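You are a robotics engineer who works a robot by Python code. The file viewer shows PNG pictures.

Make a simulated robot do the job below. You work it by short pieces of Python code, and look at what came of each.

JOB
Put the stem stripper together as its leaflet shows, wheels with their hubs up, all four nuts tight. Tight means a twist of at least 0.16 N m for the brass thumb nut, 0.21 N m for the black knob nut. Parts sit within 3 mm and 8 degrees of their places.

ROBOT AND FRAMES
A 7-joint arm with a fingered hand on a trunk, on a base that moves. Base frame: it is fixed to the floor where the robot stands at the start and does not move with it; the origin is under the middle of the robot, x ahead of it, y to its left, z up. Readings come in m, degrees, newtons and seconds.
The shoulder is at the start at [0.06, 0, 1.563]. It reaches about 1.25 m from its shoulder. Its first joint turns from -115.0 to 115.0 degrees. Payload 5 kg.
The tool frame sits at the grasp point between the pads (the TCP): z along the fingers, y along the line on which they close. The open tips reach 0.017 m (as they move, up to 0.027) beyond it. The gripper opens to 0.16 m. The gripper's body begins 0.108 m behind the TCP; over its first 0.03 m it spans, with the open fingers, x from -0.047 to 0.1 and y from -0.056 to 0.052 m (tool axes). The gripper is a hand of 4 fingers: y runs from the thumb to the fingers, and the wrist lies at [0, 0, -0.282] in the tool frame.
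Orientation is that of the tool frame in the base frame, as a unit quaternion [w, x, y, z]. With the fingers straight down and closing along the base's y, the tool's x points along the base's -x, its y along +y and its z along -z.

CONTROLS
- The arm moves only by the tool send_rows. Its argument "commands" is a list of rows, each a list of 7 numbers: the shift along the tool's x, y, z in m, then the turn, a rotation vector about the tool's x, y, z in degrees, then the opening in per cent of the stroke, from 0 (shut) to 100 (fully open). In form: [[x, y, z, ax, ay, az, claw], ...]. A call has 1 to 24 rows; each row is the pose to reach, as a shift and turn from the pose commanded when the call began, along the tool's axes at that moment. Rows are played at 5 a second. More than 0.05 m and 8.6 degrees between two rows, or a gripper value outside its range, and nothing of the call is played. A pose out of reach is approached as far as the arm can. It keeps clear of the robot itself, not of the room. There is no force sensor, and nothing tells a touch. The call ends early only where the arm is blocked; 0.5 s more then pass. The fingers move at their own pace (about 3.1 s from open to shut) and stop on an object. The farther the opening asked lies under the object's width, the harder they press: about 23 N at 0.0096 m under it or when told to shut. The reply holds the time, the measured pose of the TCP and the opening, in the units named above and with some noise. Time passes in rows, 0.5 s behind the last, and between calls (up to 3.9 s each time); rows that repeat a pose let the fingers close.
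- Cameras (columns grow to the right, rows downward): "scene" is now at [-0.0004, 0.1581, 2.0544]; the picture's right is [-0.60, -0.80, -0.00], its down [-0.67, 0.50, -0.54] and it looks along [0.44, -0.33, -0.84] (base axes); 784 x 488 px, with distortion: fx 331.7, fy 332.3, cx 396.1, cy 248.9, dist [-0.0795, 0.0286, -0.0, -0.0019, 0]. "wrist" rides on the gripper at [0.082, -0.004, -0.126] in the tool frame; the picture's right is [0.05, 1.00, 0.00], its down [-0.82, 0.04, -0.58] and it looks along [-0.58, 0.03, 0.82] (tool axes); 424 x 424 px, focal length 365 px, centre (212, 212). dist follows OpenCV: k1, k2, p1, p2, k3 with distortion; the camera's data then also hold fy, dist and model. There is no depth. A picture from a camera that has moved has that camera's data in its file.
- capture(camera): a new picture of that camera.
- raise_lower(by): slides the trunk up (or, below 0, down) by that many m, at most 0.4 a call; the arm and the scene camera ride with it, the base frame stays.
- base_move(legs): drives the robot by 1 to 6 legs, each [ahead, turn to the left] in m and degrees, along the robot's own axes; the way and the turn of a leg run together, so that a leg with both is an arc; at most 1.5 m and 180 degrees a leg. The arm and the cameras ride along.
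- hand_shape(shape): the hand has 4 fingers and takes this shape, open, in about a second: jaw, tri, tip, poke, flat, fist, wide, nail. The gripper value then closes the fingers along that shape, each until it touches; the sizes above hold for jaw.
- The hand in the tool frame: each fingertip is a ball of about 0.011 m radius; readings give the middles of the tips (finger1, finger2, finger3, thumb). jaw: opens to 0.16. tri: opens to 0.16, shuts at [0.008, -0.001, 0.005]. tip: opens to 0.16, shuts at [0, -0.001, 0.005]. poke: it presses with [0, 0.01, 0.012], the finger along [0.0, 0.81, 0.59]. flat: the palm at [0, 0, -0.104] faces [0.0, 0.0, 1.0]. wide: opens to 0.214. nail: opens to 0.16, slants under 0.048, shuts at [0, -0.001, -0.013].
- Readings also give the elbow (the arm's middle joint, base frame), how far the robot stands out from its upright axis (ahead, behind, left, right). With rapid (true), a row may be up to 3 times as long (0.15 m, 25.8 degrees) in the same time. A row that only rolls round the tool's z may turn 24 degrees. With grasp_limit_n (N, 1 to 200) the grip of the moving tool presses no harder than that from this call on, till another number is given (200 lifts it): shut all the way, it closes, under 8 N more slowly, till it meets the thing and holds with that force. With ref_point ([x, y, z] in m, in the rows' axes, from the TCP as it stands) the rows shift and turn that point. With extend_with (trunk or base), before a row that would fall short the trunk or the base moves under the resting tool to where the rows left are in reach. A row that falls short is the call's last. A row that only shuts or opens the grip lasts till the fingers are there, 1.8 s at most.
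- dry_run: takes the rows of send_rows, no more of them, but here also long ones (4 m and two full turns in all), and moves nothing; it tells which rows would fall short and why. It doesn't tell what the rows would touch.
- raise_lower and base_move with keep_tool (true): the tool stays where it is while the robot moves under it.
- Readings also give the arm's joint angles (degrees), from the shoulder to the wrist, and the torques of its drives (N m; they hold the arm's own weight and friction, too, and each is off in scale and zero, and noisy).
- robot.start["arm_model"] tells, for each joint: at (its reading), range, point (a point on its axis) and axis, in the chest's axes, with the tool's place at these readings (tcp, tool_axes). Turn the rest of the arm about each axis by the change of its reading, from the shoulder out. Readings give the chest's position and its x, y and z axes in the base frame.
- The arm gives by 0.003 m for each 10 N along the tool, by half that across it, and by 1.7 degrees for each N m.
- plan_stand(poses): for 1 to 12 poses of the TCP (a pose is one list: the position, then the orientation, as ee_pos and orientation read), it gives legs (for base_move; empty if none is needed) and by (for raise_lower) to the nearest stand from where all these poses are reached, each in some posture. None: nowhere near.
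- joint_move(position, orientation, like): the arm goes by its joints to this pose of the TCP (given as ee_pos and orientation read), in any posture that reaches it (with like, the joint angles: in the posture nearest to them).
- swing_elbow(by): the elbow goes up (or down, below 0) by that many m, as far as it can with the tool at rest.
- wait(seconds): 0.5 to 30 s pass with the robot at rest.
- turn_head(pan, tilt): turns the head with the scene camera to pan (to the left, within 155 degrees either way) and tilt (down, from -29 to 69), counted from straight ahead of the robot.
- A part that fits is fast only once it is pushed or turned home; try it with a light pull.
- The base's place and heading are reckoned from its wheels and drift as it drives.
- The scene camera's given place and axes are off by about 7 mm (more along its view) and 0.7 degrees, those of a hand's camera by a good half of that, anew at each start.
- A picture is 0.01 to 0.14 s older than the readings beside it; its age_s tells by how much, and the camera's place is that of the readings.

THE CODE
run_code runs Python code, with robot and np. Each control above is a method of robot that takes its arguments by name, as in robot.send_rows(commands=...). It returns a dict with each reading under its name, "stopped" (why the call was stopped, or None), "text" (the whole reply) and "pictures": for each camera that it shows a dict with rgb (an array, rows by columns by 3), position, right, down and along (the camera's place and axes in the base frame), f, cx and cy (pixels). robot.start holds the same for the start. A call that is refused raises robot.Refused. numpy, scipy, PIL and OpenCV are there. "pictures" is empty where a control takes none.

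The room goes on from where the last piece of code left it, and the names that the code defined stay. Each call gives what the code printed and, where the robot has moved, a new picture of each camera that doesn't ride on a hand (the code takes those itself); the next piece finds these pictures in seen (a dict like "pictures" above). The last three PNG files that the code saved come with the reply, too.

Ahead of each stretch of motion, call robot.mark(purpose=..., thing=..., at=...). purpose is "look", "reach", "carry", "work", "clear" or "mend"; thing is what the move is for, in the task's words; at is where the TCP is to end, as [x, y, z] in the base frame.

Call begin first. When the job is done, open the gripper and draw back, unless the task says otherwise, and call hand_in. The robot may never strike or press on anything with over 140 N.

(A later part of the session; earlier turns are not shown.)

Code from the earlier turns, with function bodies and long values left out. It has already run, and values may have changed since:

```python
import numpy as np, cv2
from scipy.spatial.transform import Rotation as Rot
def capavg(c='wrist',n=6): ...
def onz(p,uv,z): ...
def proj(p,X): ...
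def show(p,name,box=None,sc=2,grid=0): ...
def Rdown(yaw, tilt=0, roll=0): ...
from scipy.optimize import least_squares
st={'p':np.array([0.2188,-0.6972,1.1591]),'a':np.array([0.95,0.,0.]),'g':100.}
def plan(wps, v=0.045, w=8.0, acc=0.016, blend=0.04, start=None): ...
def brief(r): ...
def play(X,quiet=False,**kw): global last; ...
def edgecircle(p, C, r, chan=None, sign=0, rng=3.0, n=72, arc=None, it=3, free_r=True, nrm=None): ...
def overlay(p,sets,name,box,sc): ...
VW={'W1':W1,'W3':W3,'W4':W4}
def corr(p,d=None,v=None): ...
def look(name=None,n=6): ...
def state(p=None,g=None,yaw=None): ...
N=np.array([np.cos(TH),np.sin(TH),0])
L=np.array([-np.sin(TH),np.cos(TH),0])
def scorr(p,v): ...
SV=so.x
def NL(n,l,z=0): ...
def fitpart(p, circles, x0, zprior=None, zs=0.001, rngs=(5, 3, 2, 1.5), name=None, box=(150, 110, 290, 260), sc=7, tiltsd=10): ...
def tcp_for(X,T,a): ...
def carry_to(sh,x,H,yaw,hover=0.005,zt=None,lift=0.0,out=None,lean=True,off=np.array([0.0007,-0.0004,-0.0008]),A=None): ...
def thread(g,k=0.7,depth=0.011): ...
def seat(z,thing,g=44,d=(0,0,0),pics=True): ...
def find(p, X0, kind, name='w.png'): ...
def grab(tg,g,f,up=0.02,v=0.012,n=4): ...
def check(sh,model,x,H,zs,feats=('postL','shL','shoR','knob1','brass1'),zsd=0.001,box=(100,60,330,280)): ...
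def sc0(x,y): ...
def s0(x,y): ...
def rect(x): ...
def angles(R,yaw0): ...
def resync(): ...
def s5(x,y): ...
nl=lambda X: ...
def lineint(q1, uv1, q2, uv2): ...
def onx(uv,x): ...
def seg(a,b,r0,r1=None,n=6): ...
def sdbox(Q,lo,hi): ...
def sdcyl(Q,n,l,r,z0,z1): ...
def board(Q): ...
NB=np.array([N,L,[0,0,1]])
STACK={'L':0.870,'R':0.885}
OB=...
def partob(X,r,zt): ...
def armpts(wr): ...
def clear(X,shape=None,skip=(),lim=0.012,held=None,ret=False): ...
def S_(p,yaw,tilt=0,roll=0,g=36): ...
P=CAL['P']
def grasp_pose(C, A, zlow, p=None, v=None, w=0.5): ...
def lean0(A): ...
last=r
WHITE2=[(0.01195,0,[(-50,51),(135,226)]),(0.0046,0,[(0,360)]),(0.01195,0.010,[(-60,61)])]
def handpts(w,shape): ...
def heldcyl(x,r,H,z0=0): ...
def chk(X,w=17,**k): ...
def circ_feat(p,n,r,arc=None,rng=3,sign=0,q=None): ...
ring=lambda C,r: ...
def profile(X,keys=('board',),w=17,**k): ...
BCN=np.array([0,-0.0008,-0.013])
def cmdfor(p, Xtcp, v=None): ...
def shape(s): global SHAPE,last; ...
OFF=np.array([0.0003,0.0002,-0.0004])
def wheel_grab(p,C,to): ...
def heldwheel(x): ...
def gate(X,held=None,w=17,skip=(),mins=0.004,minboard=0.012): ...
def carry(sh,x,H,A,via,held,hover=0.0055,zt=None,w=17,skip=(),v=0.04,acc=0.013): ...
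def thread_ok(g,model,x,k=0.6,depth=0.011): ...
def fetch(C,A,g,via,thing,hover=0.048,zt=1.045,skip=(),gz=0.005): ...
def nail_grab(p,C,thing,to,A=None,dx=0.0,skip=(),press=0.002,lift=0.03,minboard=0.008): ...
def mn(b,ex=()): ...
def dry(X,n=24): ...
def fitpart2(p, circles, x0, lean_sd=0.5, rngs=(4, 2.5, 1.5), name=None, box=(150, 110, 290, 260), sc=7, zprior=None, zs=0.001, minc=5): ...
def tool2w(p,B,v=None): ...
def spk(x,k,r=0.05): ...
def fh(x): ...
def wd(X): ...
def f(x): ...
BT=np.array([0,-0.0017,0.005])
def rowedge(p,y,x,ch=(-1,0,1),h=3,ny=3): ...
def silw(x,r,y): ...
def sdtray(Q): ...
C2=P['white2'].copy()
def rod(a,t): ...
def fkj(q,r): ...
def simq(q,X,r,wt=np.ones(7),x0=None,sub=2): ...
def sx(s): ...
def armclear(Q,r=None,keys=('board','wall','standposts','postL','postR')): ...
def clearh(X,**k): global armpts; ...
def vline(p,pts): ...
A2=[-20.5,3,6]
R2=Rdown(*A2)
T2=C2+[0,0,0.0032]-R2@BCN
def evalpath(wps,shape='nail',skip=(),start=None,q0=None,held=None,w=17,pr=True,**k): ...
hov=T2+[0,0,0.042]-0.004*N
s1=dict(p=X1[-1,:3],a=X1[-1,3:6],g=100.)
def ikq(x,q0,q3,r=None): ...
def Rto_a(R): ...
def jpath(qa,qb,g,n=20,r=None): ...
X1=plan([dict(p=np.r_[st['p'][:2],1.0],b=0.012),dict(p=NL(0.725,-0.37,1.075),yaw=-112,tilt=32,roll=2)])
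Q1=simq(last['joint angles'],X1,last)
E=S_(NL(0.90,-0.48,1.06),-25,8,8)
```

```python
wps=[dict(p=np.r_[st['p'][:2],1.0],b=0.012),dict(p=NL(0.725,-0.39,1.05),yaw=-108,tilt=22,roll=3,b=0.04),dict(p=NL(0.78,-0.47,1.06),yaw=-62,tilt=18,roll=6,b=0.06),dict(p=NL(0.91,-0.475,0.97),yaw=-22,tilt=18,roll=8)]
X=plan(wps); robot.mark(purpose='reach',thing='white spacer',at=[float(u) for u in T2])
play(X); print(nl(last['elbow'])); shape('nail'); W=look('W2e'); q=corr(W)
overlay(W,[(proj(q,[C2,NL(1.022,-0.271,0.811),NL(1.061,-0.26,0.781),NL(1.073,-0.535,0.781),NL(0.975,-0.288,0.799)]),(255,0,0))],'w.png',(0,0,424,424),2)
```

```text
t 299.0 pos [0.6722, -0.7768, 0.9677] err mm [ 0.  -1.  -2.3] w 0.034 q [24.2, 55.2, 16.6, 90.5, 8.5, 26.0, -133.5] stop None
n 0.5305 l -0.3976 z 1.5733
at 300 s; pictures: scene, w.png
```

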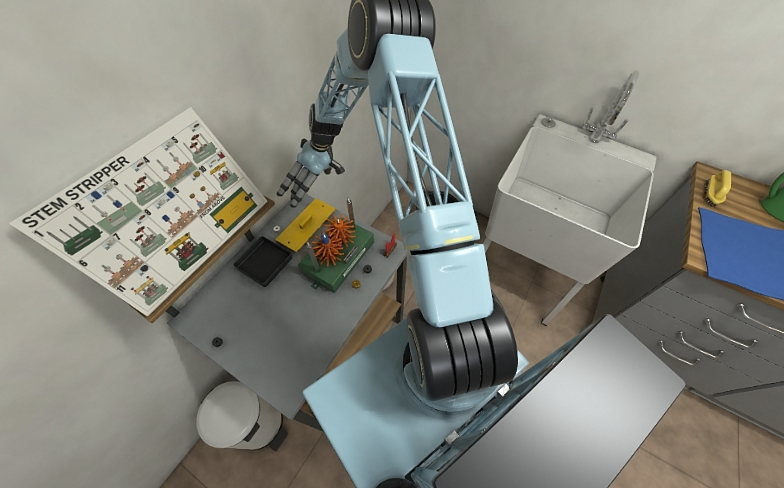

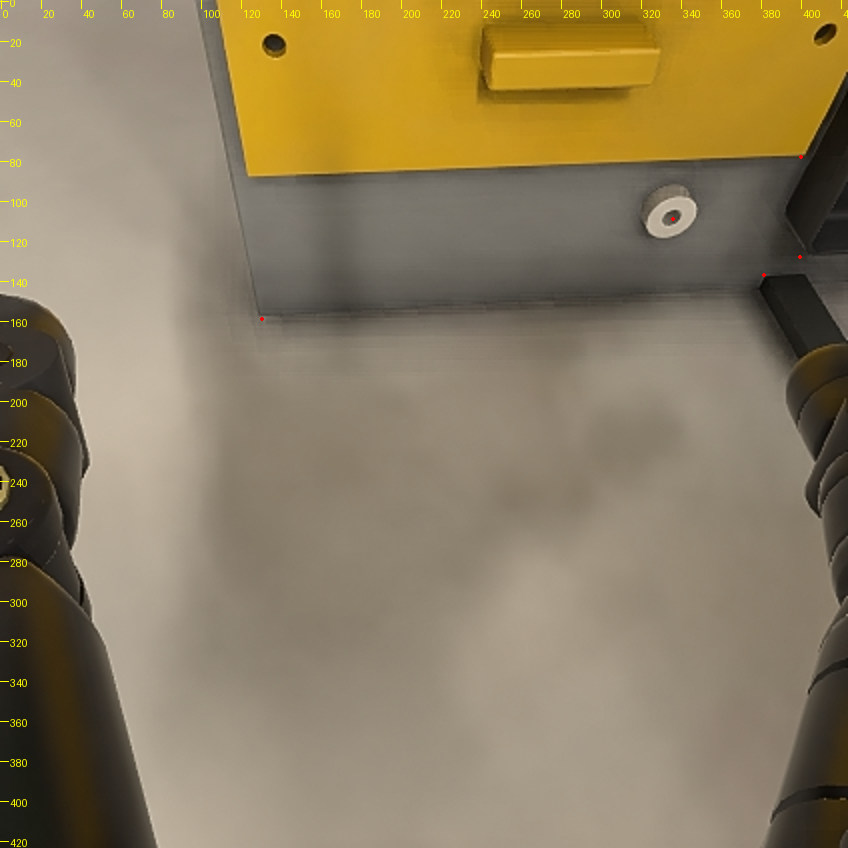

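```python
S=capavg('scene',8); sq=scorr(S,SV); t_,R_,pts,_=fkj(last['joint angles'],last); print(nl(pts[3]),nl(pts[5]))
fa=[pts[5]+(pts[3]-pts[5])*u for u in np.linspace(0,0.8,9)]; vv=pts[5]-sq['position']; sd=np.cross(pts[3]-pts[5],vv); sd/=np.linalg.norm(sd)
overlay(S,[(proj(sq,fa),(255,0,0)),(proj(sq,[p_+0.057*sd*s for p_ in fa for s in(-1,1)]),(0,255,0)),(proj(sq,[NL(0.866,-0.287,1.06),NL(0.866,-0.287,1.09),NL(0.882,-0.287,1.085),NL(1.035,-0.287,1.35)]),(0,0,255))],'w.png',(170,0,420,240),4.4)
C2=onz(q,(335.0,107.6),0.791); print(nl(C2)); C2=0.5*C2+0.5*np.r_[P['white2'][:2],0.791]; T2=C2+[0,0,0.0032]-R2@BCN; hov=T2+[0,0,0.040]-0.003*N
wp2=[dict(p=NL(0.975,-0.40,0.885),yaw=A2[0],tilt=8,roll=9,g=50,v=0.022,b=0.03),dict(p=NL(1.0,-0.345,0.85),tilt=5,roll=7,g=31,v=0.018,b=0.02),dict(p=hov,tilt=A2[1],roll=A2[2],v=0.012)]
for q3 in (17,40,55,70):
    qq,e_=ikq(state(),last['joint angles'],q3); print(q3,'elbow',nl(fkj(qq,last)[2][3]),end=' '); evalpath(wp2+[dict(p=T2)],q0=qq,skip=('white2','table'))
```

```text
n 0.5322 l -0.3991 z 1.5729 n 0.8232 l -0.5139 z 1.2317
n 1.0101 l -0.3336 z 0.7910
17 elbow n 0.5306 l -0.3990 z 1.5750 14 q [  -1.   77.    5.   64.    4.   38. -114.] q4max 89.0 {'wall': (10, 'box', 13), 'standposts': (9, 'f3', 13), 'tray': (5, 'f3', 13), 'cover': (23, 'th', 13)} arm {'board': (-10, 13), 'wall': (18, 13), 'standposts': (59, 13)}
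40 elbow n 0.4674 l -0.4798 z 1.5289 14 q [ 13.  81.  31.  64. -37.  43. -91.] q4max 89.0 {'wall': (10, 'box', 13), 'standposts': (9, 'f3', 13), 'tray': (5, 'f3', 13), 'cover': (23, 'th', 13)} arm {'board': (15, 13), 'wall': (18, 13), 'standposts': (59, 13)}
55 elbow n 0.4253 l -0.5279 z 1.4706 14 q [ 20.  87.  48.  64. -59.  50. -82.] q4max 89.0 {'wall': (10, 'box', 13), 'standposts': (9, 'f3', 13), 'tray': (5, 'f3', 13), 'cover': (23, 'th', 13)} arm {'board': (24, 11), 'wall': (18, 13), 'standposts': (59, 13)}
70 elbow n 0.3882 l -0.5629 z 1.3849 14 q [ 25.  95.  62.  64. -76.  59. -78.] q4max 89.0 {'wall': (10, 'box', 13), 'standposts': (9, 'f3', 13), 'tray': (5, 'f3', 13), 'cover': (23, 'th', 13)} arm {'board': (28, 11), 'wall': (18, 13), 'standposts': (59, 13)}
at 300 s; pictures: w.png
```

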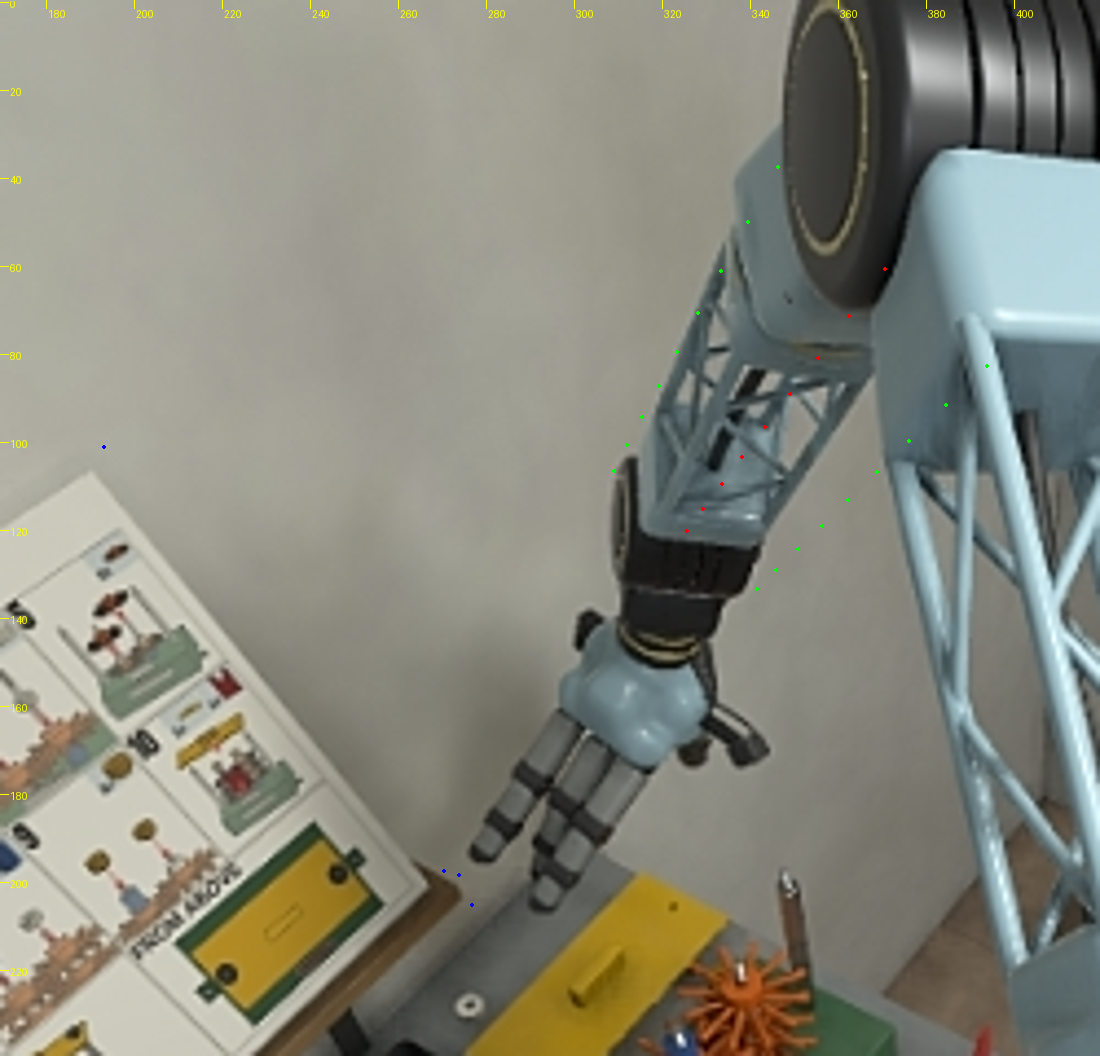

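```python
last=robot.swing_elbow(by=-0.09); brief(last); print(nl(last['elbow']))
X,Q,b,ac=evalpath(wp2,skip=('white2','table')); print((X[:,6]*1.6).round())
```

```text
t 302.2 pos [0.6726, -0.7768, 0.9675] err mm [ 0.4 -1.  -2.5] w 0.1591 q [43.5, 66.0, 47.8, 90.5, -48.0, 33.5, -92.1] stop None
n 0.4439 l -0.5096 z 1.5024
13 q [ 18.  81.  41.  67. -48.  47. -85.] q4max 89.0 {'wall': (13, 'box', 12), 'standposts': (12, 'f3', 12), 'tray': (27, 'f3', 12)} arm {'board': (22, 12), 'wall': (20, 12)}
[148. 131. 113.  96.  79.  63.  51.  43.  38.  34.  31.  31.  31.]
at 302 s; pictures: scene
```

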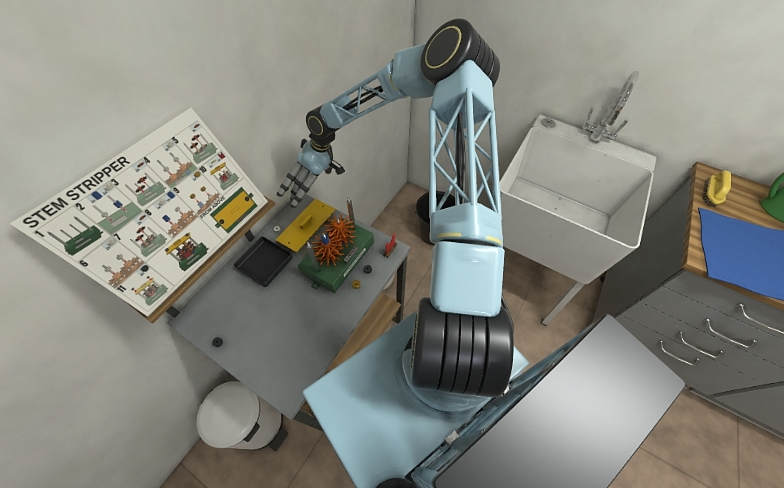

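```python
X[:,6]=31/1.6; play(X); print(nl(last['elbow']),last['fingertips'],{k:round(v[0]*1000) for k,v in armclear([last['joint angles']]).items()})
W=look('W2h'); q=corr(W); C2=find(W,C2,'white'); print(nl(C2))
overlay(W,[(proj(q,[C2,NL(1.022,-0.271,0.811),NL(0.99,-0.271,0.811),NL(1.061,-0.26,0.781),NL(0.975,-0.288,0.799)]),(255,0,0))],'w.png',(0,0,424,424),2)
```

```text
t 305.3 pos [0.8177, -0.6775, 0.8209] err mm [ 0.7  0.2 -0.5] w 0.0324 q [18.0, 80.7, 40.6, 67.5, -48.0, 47.3, -85.4] stop None
n 0.6223 l -0.3971 z 1.3714 [[0.0298, 0.1245, -0.0151], [0.0009, 0.0262, -0.0119], [-0.03, 0.1187, -0.0092], [0.0, -0.0286, -0.0139]] {'board': 19, 'wall': 21, 'standposts': 60, 'postL': 195, 'postR': 183}
found [ 0.8203 -0.6797  0.791 ] from map [1.9 0.8 0. ] r 4.54 11.98 rim-bore [-0.07 -0.02  0.  ]
n 1.0125 l -0.3313 z 0.7910
at 305 s; pictures: scene, w.png
```

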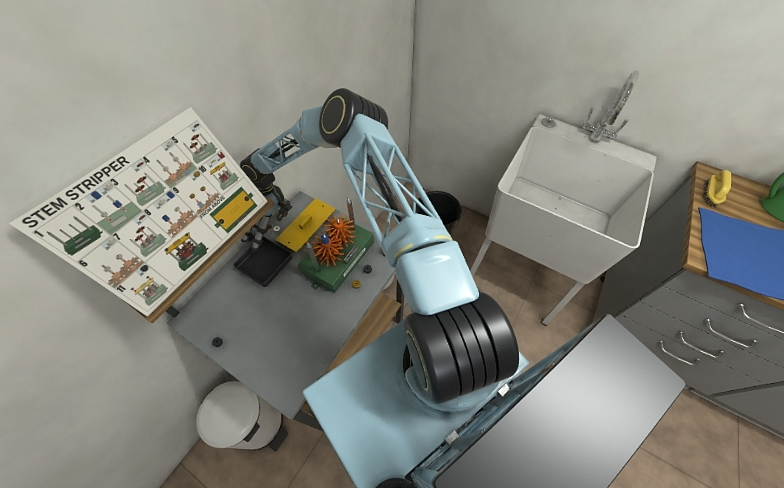

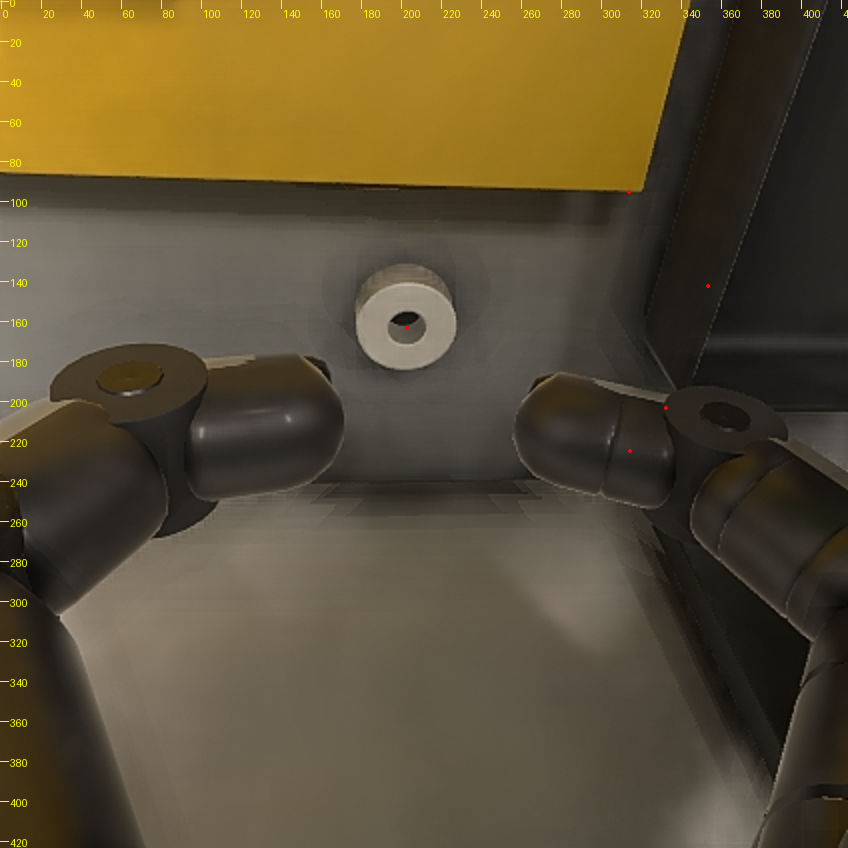

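```python
T=C2-R2@BCN-0.0006*L; T[2]=0.7806; tg=cmdfor(W,T); tg[2]=0.3*tg[2]+0.7*(0.7806-OFF[2]); print(nl(tg))
X=plan([dict(p=tg+[0,0,0.024],v=0.012,b=0.005),dict(p=tg+[0,0,0.005],v=0.009,b=0.002),dict(p=tg,v=0.004)],acc=0.008)
b=clearh(X,skip=('table','white2')); print({k:(round(v[0]*1000),str(v[1]),v[2]) for k,v in b.items() if v[0]<0.03})
assert min(v[0] for v in b.values())>0.002
Y=np.repeat(X[-1:],5,0); Y[:,6]=0; Y[:,2]-=np.array([0,0.4,0.8,1,1])*0.0018
r=play(np.vstack([X,Y]),grasp_limit_n=4.5); print(r['fingertips']); W0=look()
x0,_=fitpart(W0,WHITE2,[0,-0.001,-0.0095]+lean0(st['a']),zprior=-0.0095,name='b.png',box=(150,140,280,270),sc=5); show(W0,'w.png',None,2,20)
```

```text
n 1.0125 l -0.3315 z 0.7810
{'wall': (9, 'box', 2), 'standposts': (8, 'f3', 2), 'tray': (6, 'f3', 5), 'cover': (24, 'th', 5)}
t 309.0 pos [0.821, -0.6807, 0.7796] err mm [ 0.8 -0.7  0.4] w 0.0174 q [16.8, 84.5, 39.7, 63.6, -48.0, 46.3, -86.8] stop None
[[0.0298, 0.1082, -0.0037], [0.0002, 0.0177, -0.0114], [-0.0293, 0.1037, 0.0005], [0.0001, -0.0233, -0.0151]]
top [-0.17 -1.58 -9.48] lean [ 1.9 -6.4] bottom [ 0.16 -2.7   0.45] med 0.19 137 / 137
at 309 s; pictures: scene, b.png, w.png
```

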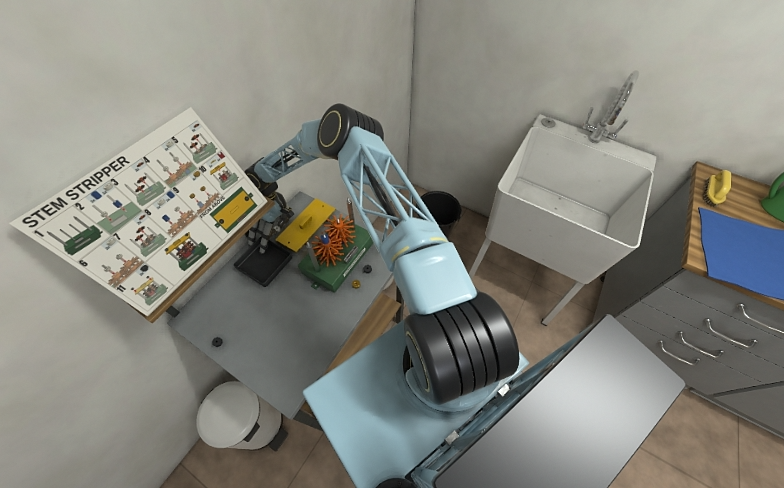

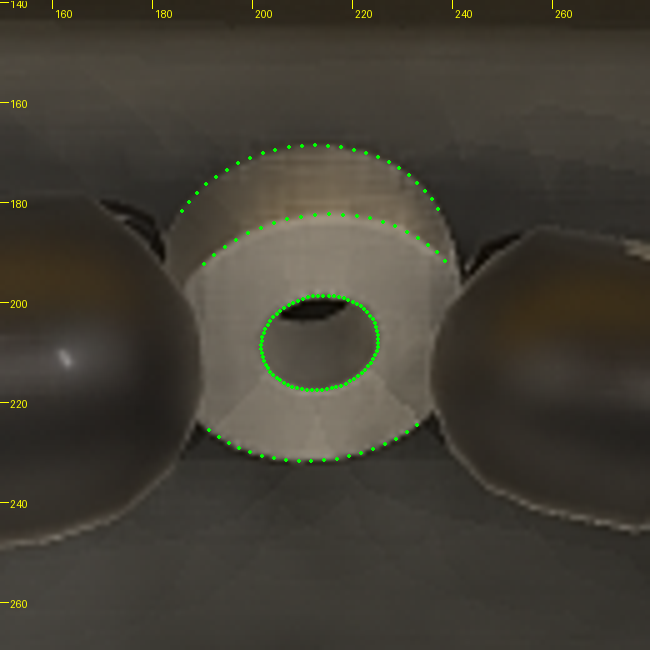

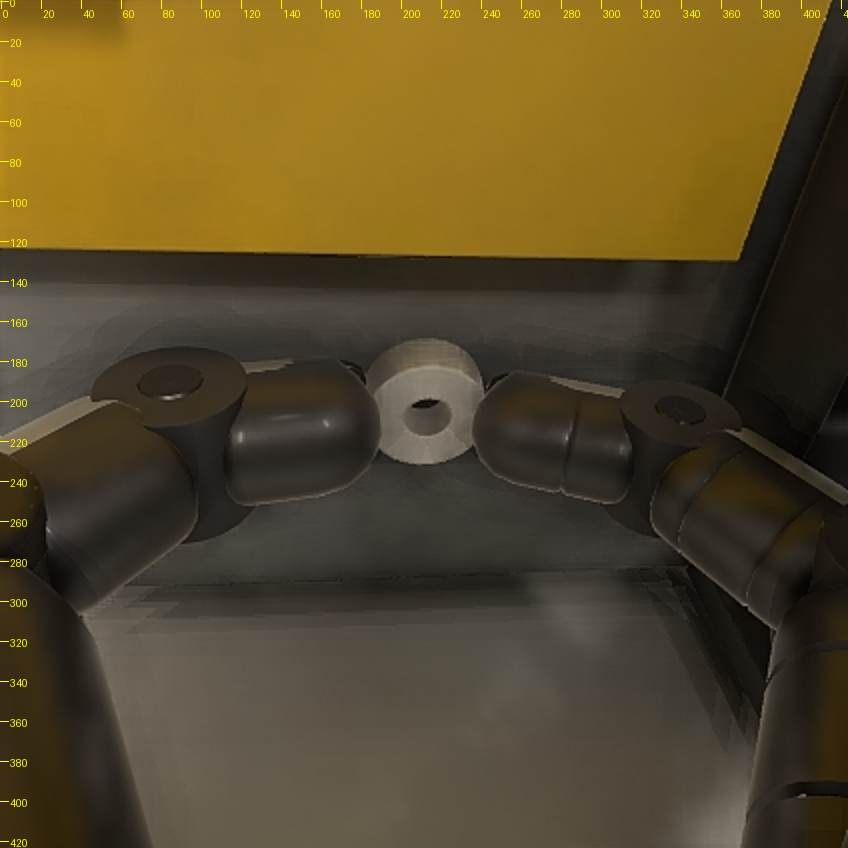

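```python
robot.mark(purpose='carry',thing='white spacer',at=[float(P['shR'][0]),float(P['shR'][1]),0.947])
r=play(plan([dict(d=[0,0,0.042],v=0.008)],acc=0.008),grasp_limit_n=5); print(r['fingertips']); W=look()
xs,a=fitpart(W,WHITE2,x0,zprior=-0.0095,zs=0.0005,name='a.png',box=(150,140,280,270),sc=5); print(st['R']@a); show(np.hstack([VW['W2h']['rgb'],W['rgb']]),'w.png',None,1.8)
```

```text
t 310.6 pos [0.8206, -0.6795, 0.8209] err mm [ 0.4  0.5 -0.3] w 0.0161 q [18.0, 81.5, 41.3, 66.4, -48.8, 47.8, -85.5] stop None
[[0.03, 0.1055, -0.0006], [-0.0003, 0.016, -0.0114], [-0.0301, 0.1012, 0.0021], [0.0003, -0.0228, -0.014]]
top [-0.19 -1.22 -7.86] lean [  1.7 -13.6] bottom [ 0.11 -3.57  1.86] med 0.11 136 / 137
[-0.0269 -0.1314 -0.991 ]
at 311 s; pictures: scene, a.png, w.png
```

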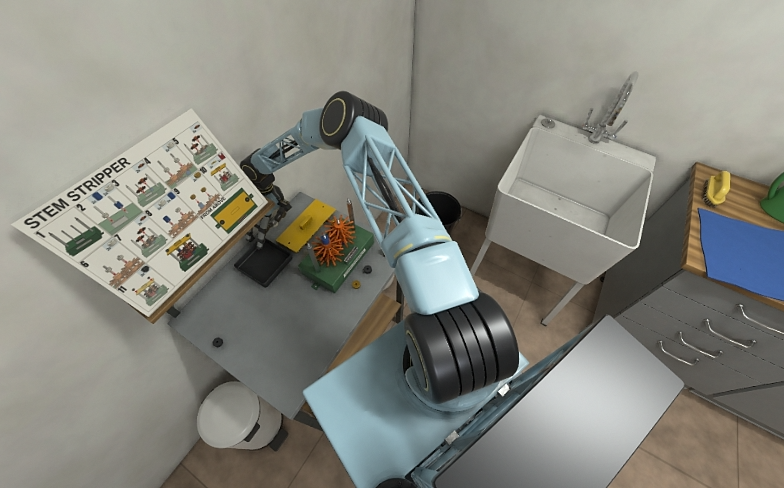

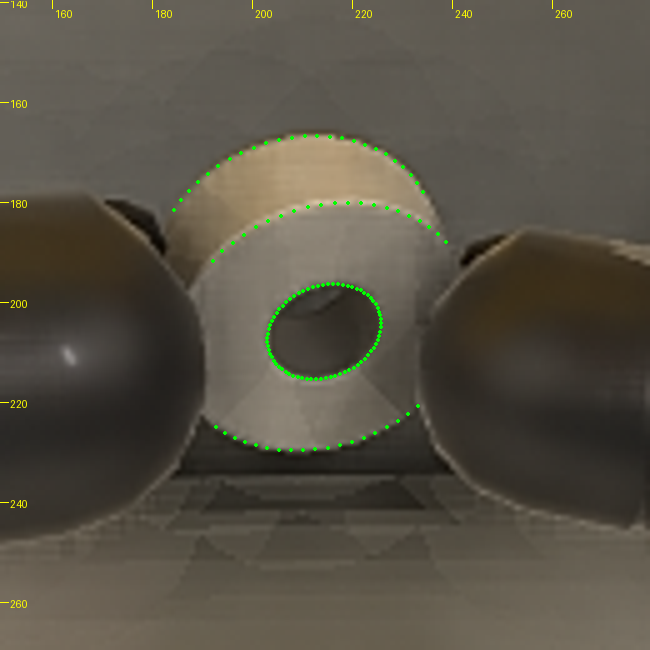

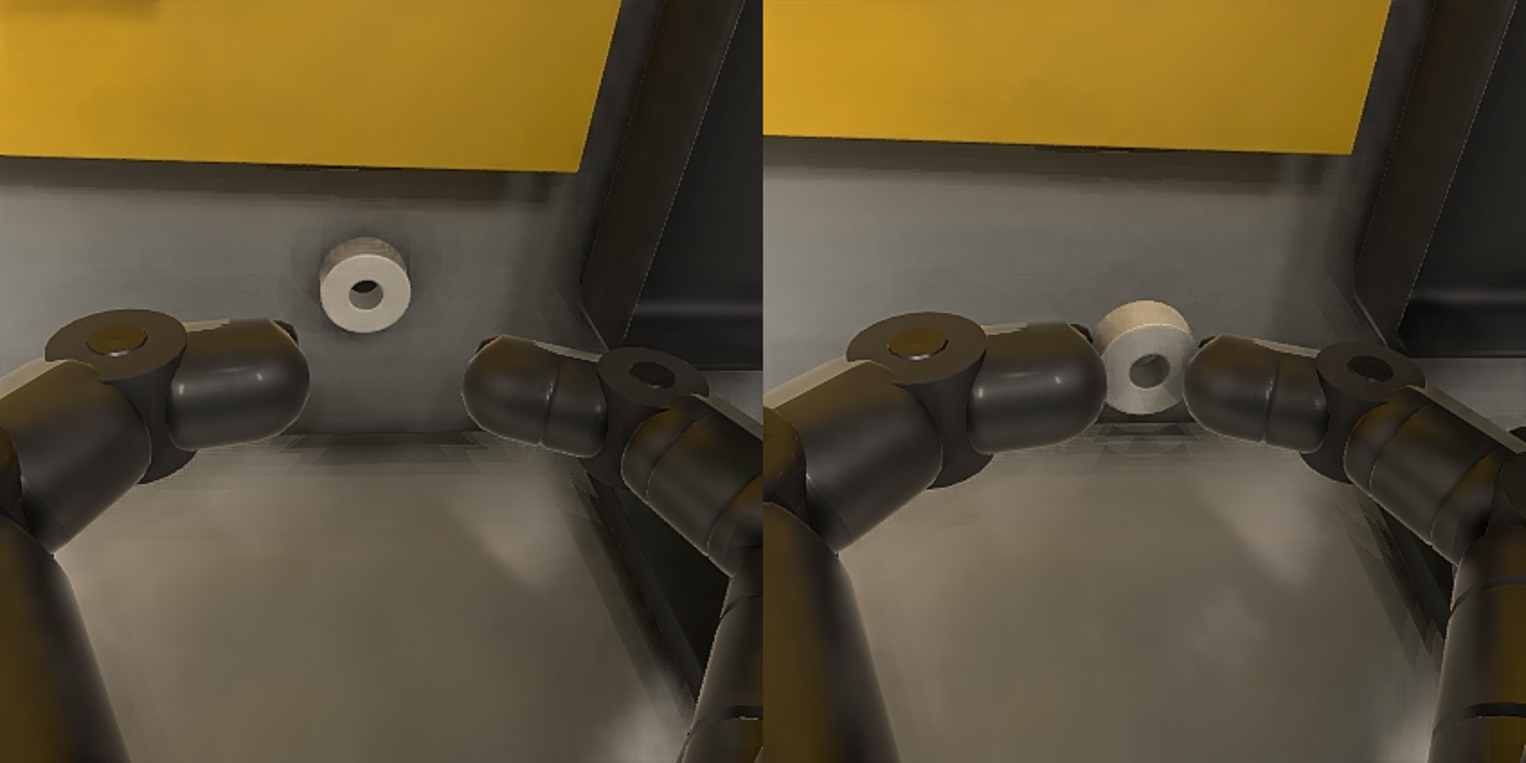

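```python
OB.pop('white2',None); held=heldcyl(xs,0.012,0.01); A=[-111.5,1.7,13.3]; print(Rdown(*A)@a)
t=tcp_for(P['shR']+[0,0,0.0065],xs[:3]+a*0.01,A)-OFF
wps=[dict(p=NL(1.0,-0.345,0.85),tilt=4,roll=8,b=0.02),dict(p=NL(0.965,-0.41,0.895),tilt=4,roll=10,b=0.04),dict(p=NL(0.87,-0.47,1.0),yaw=-45,tilt=2,roll=13,b=0.05),dict(p=NL(0.79,-0.44,1.045),yaw=-90,b=0.04),dict(p=np.r_[t[:2],1.035],yaw=A[0],tilt=A[1],roll=A[2],b=0.016),dict(p=t+[0,0,0.015],v=0.02,b=0.005),dict(p=t,v=0.008)]
X,Q,b,ac=evalpath(wps,held=held,v=0.038,acc=0.012); print(Q[:,5].round()); dry(X)
b=clearh(np.array([S_(t-[0,0,dz],*A,34) for dz in (0,0.02,0.033)]),skip=('shR',)); print({k:(round(v[0]*1000),str(v[1]),v[2]) for k,v in b.items() if v[0]<0.03})
```

```text
[-0.0046  0.0031 -1.    ]
21 q [ 23.  41.  14. 123. -27.   6.  -8.] q4max 123.0 {'wall': (12, 'box', 0), 'standposts': (8, 'f3', 0), 'shR': (8, 'held', 20), 'tray': (19, 'f3', 0)} arm {'board': (29, 0), 'wall': (23, 0)}
[48. 48. 49. 50. 50. 49. 48. 46. 43. 39. 35. 31. 27. 23. 18. 14. 11.  9.  7.  7.  6.]
every row is in reach
fingertips at the last pose, as now bent (base frame): [[0.648, -0.645, 1.004], [0.552, -0.64, 0.996], [0.621, -0.7, 1.003], [0.517, -0.626, 0.989]]
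{'stackL': (18, 'th', 2), 'stackR': (5, 'th', 2)}
at 311 s; pictures: scene
```

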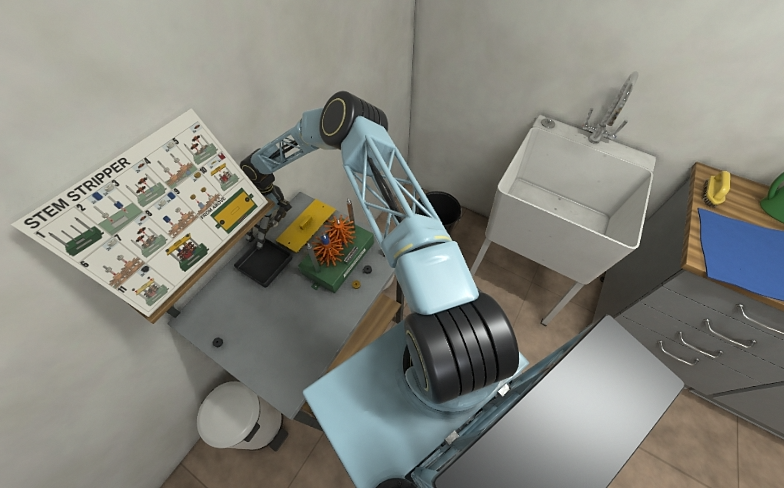

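```python
play(X); W,x,g=check('shR',WHITE2,xs,0.01,[],feats=('shoR','knob1'),box=(130,120,300,290))
```

```text
t 315.3 pos [0.5395, -0.6362, 0.9798] err mm [-0.3 -1.1 -1.9] w 0.016 q [23.1, 40.7, 14.3, 122.4, -25.6, 6.7, -10.3] stop None
top [-0.32 -1.14 -7.65] lean [  1.9 -14.1] bottom [ 0.01 -3.57  2.04] med 0.2 133 / 137
loc [('shoR', 0.81)] [] [-0.4 -0.   0.1] res 0.1
shR true-cmd [ 0.9 -0.9 -0.8] cam-true [ 0.4  0.2 -0.1] ee-true [-0.8 -0.3 -1. ] rot cam-cmd [ 0.07 -0.06  0.28]
gap mm [-0.24  1.45 -5.91]
at 315 s; pictures: scene, a.png, w.png
```

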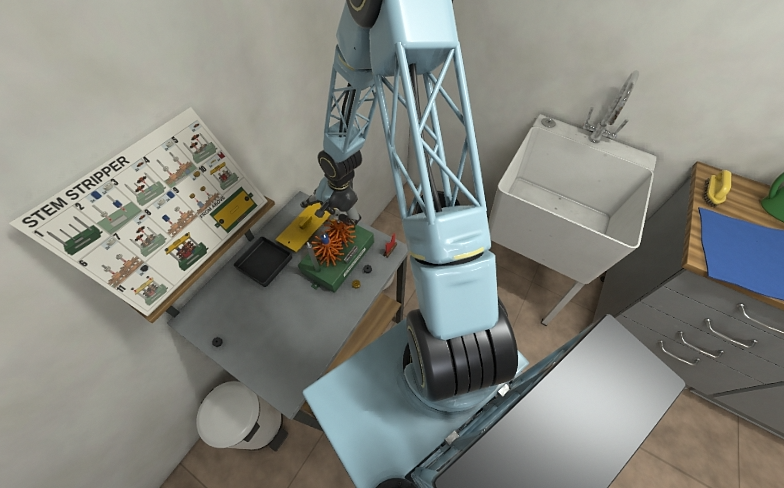

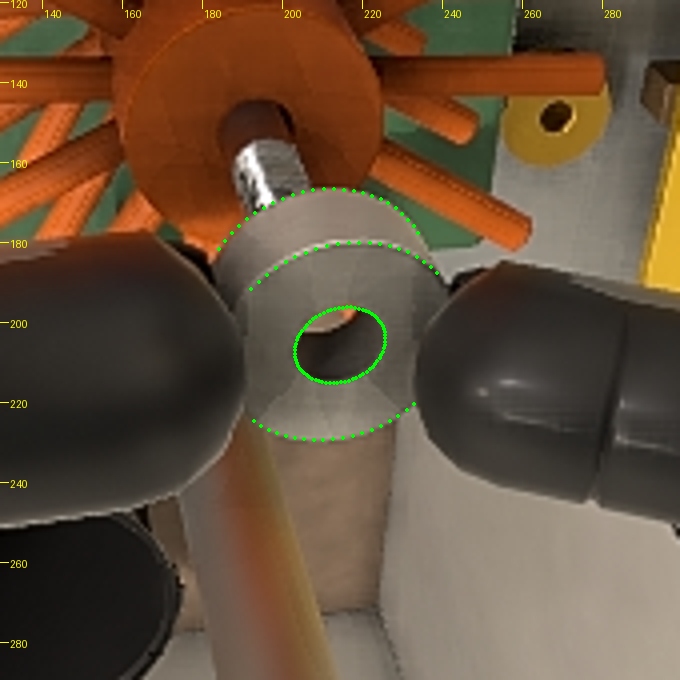

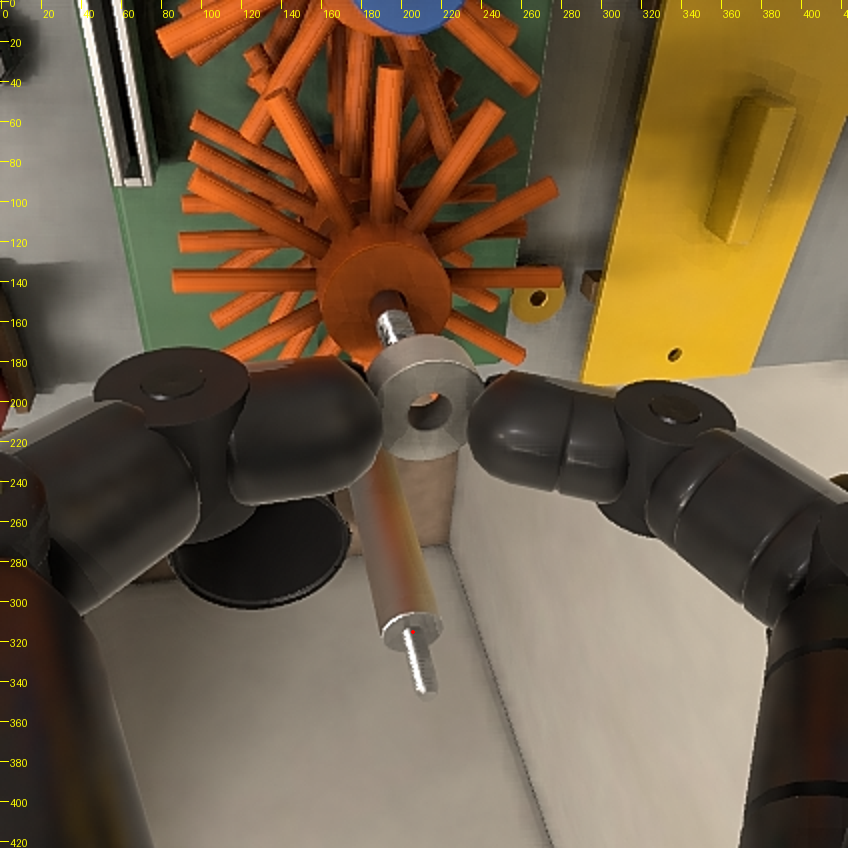

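```python
g=g+[0.0003,0,0.0003]
x2=thread_ok(g,WHITE2,x,k=0.85,depth=0.009)
```

```text
t 316.6 pos [0.539, -0.6346, 0.9658] err mm [-0.9 -0.8 -1.3] w 0.016 q [21.8, 42.0, 12.8, 122.4, -25.7, 5.0, -10.0] stop None
top [-0.27 -1.14 -7.86] lean [  0.2 -14.1] bottom [-0.25 -3.57  1.84] med 0.12 135 / 137
moved px 0.2 z err -1.3
at 317 s; pictures: scene, a.png
```

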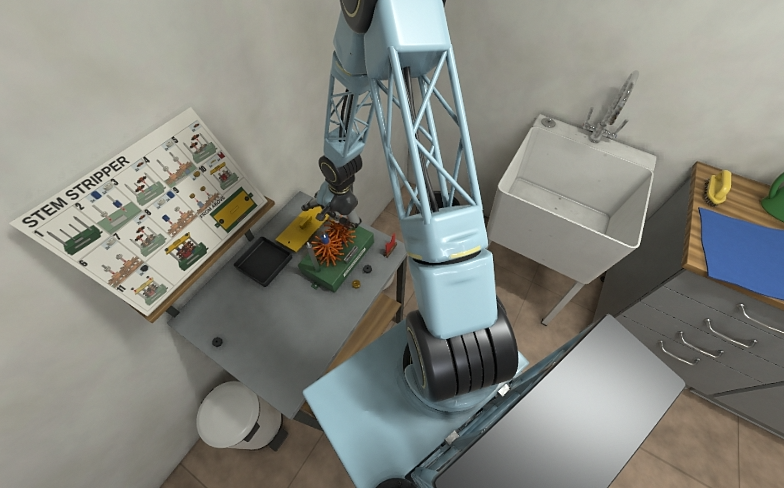

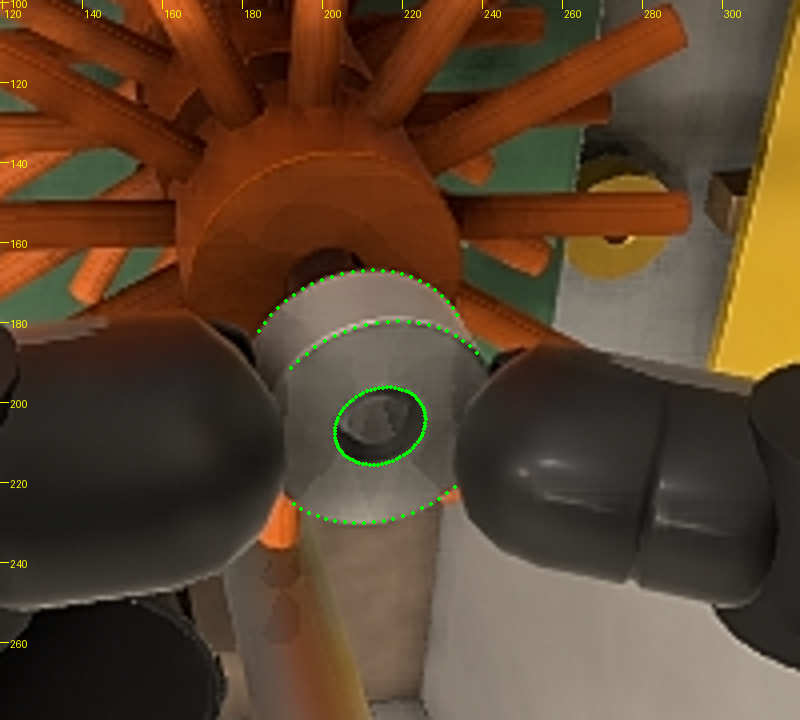

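```python
Wa,Wb=seat(0.9508,'white spacer',g=34); STACK['R']=0.955; VW['R8']=Wb
```

```text
t 317.7 pos [0.5398, -0.6348, 0.9494] err mm [-0.1 -1.  -1.4] w 0.016 q [20.7, 43.8, 11.4, 122.0, -25.8, 3.4, -9.9] stop None
t 319.4 pos [0.5399, -0.6347, 0.9494] err mm [ 0.  -0.9 -1.4] w 0.0339 q [20.6, 43.7, 11.4, 122.0, -25.8, 3.4, -9.9] stop None
at 319 s; pictures: scene, b.png
```

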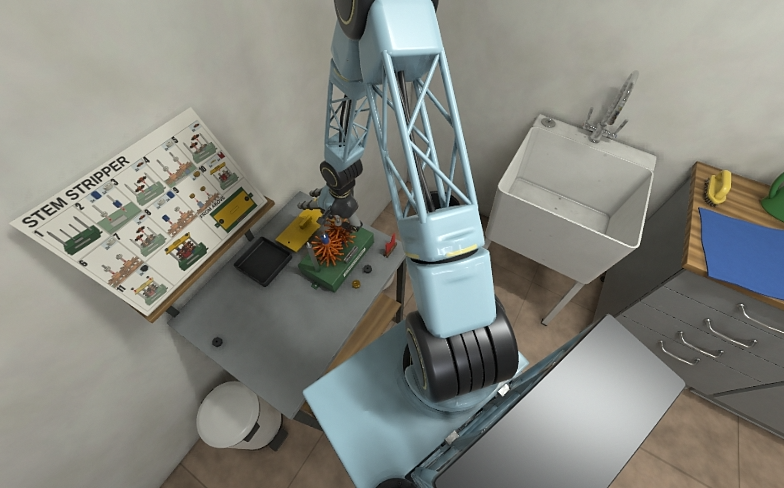

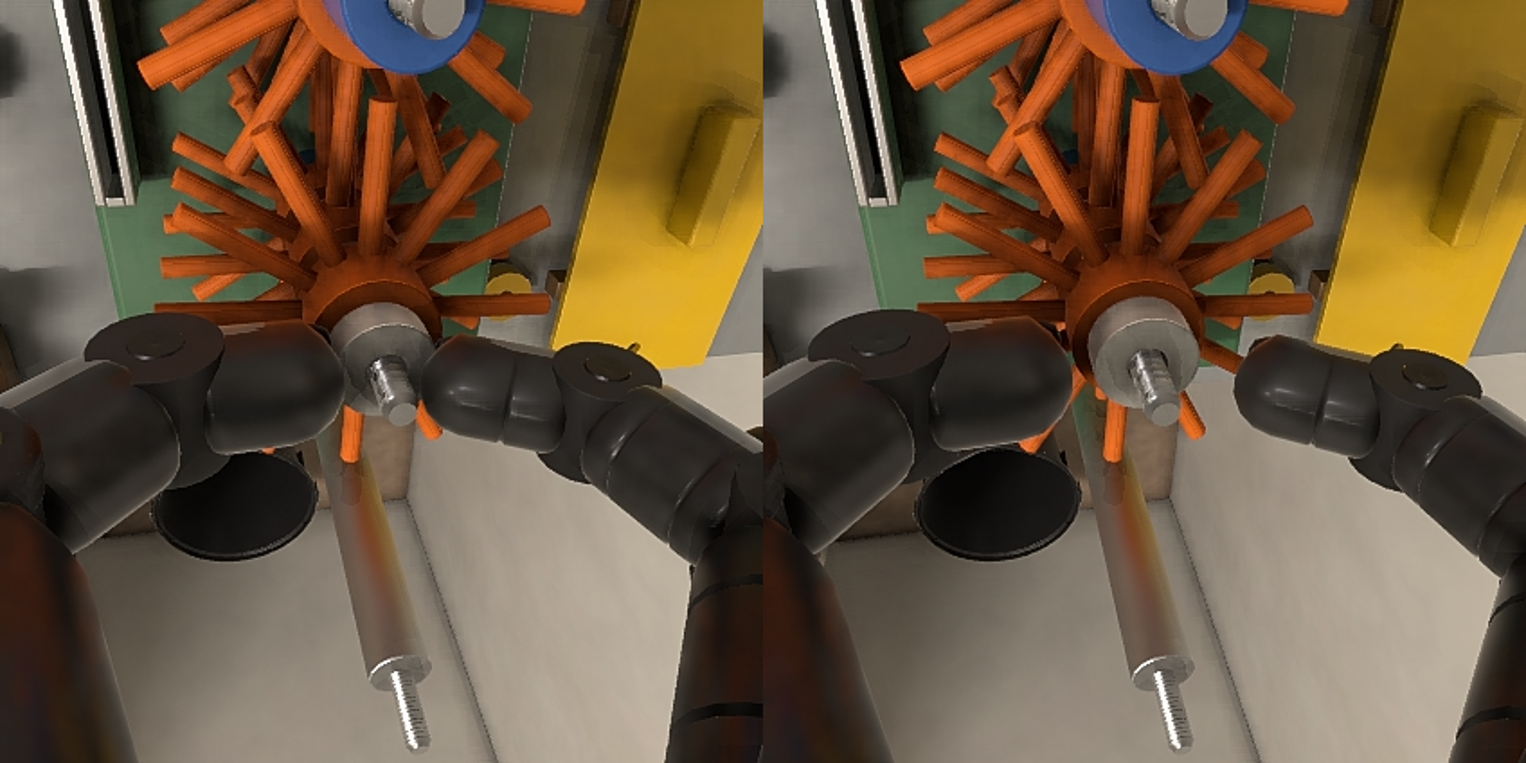

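```python
CN=P['brass1'].copy(); CN[2]=0.7957; AN=[-25,0,1.5]; RN=Rdown(*AN); TN=np.r_[CN[:2],0.7995]-np.r_[(RN@BT)[:2],0]
b=clearh(np.array([S_(TN,*AN,38),S_(TN,*AN,22),S_(TN+[0,0,0.04],*AN,38),S_(TN+[0,0,0.1],*AN,22)]),shape='tip',skip=('brass1',)); print({k:(round(v[0]*1000),str(v[1]),v[2]) for k,v in b.items() if v[0]<0.03})
for sh,z in(('shL',0.987),('shL',0.972),('shL',0.968),('shR',0.970)):
  for w_ in(22,34):
    o=[]
    for yaw in range(0,-220,-10):
        R=Rdown(yaw,0,1.5); b=clearh(S_(np.r_[(P[sh]-R@BT)[:2],z],yaw,0,1.5,w_),shape='tip',skip=(sh,'stack'+sh[-1])); o.append(round(min(v[0] for v in b.values())*1000))
    print(sh,z,w_,o)
X1=plan([dict(p=np.r_[st['p'][:2],0.99],b=0.012),dict(p=NL(0.70,-0.385,1.04),yaw=-104,tilt=0,roll=6)]); b=clearh(X1,skip=('stackR',)); print(mn(b)); s1=dict(p=X1[-1,:3],a=X1[-1,3:6],g=100.); print(mn(clearh(S_(s1['p'],*s1['a'],g=160),shape='tip')))
wN=[dict(p=NL(0.62,-0.33,1.04),yaw=-62,roll=1.5,g=100,b=0.04),dict(p=TN+[0,0,0.13]-0.008*N,yaw=AN[0],g=50,b=0.04),dict(p=TN+[0,0,0.045],g=38,v=0.025)]
X2,Q,b,ac=evalpath(wN,shape='tip',start=s1,q0=simq(last['joint angles'],X1,last)[-1]); print((X2[:,6]*1.6).round())
```

```text
{'table': (1, 'th', 0), 'base': (9, 'f3', 1), 'stackL': (14, 'box', 0), 'knob1': (5, 'th', 0)}
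shL 0.987 22 [14, 10, 7, 9, 13, 17, 25, 29, 30, 32, 33, 32, 33, 33, 32, 31, 28, 21, 6, -4, 6, 0]
shL 0.987 34 [12, 6, 3, 5, 10, 16, 23, 29, 30, 31, 34, 32, 33, 34, 32, 30, 26, 19, 6, -4, 2, 0]
shL 0.972 22 [9, 6, 2, 4, 9, 11, 14, 15, 16, 18, 20, 23, 23, 20, 18, 16, 15, 15, 1, -9, -4, -5]
shL 0.972 34 [9, 3, -2, 1, 6, 13, 13, 14, 16, 18, 21, 24, 24, 21, 18, 16, 15, 15, 1, -9, -8, -5]
shL 0.968 22 [7, 5, 1, 3, 7, 9, 10, 11, 13, 15, 17, 20, 20, 17, 15, 13, 11, 11, 1, -9, -6, -5]
shL 0.968 34 [8, 1, -2, 0, 6, 9, 9, 10, 12, 15, 18, 21, 21, 17, 14, 12, 11, 11, 1, -9, -10, -7]
shR 0.97 22 [2, -9, -5, -4, -5, 13, 13, 14, 16, 18, 21, 23, 20, 18, 15, 14, 12, 12, 8, 5, 2, 4]
shR 0.97 34 [2, -9, -9, -6, -5, 12, 13, 14, 15, 18, 21, 24, 21, 18, 15, 13, 12, 11, 8, 2, -2, 0]
shR-f2 11
board-f1 60
15 q [ -3.  54. -10. 130. -72. -10. -40.] q4max 135.0 {'postL': (25, 'f3', 7), 'stackL': (27, 'palm', 14)} arm {}
[156. 148. 138. 127. 116. 105.  94.  83.  73.  63.  55.  47.  43.  40.  38.]
at 319 s; pictures: none, as the robot has not moved
```

```python
play(X1); shape('tip'); X2[:,6]=38/1.6
robot.mark(purpose='reach',thing='brass thumb nut',at=[float(u) for u in TN])
play(X2); W=look('N1'); q=corr(W); print(last['fingertips'])
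e1_=edgecircle(q,CN,0.0039,sign=1,rng=5); e2_=edgecircle(q,e1_['C'],0.0135,sign=0,rng=4); print(nl(e1_['C']),e1_['r'],nl(e2_['C']),e2_['r'])
overlay(W,[(e1_['e'],(0,255,0)),(e2_['e'],(0,255,0))],'a.png',(150,90,280,220),7); show(W,'w.png',None,2,20)
```

```text
t 321.0 pos [0.5103, -0.6155, 1.0366] err mm [ 0.4 -0.5 -3.4] w 0.0341 q [31.4, 34.9, 23.6, 123.1, -25.5, 21.4, -18.6] stop None
t 325.6 pos [0.4612, -0.5013, 0.8437] err mm [-0.3 -2.7 -0.8] w 0.0373 q [-0.6, 53.6, -7.1, 130.1, -68.2, -7.7, -44.6] stop None
[[0.0291, 0.125, -0.0148], [0.0007, 0.0285, 0.0056], [-0.0299, 0.124, -0.0154], [-0.0005, -0.0322, 0.005]]
n 0.6128 l -0.2980 z 0.7957 0.0042317484787635275 n 0.6129 l -0.2979 z 0.7957 0.014041179355450496
at 326 s; pictures: scene, a.png, w.png
```

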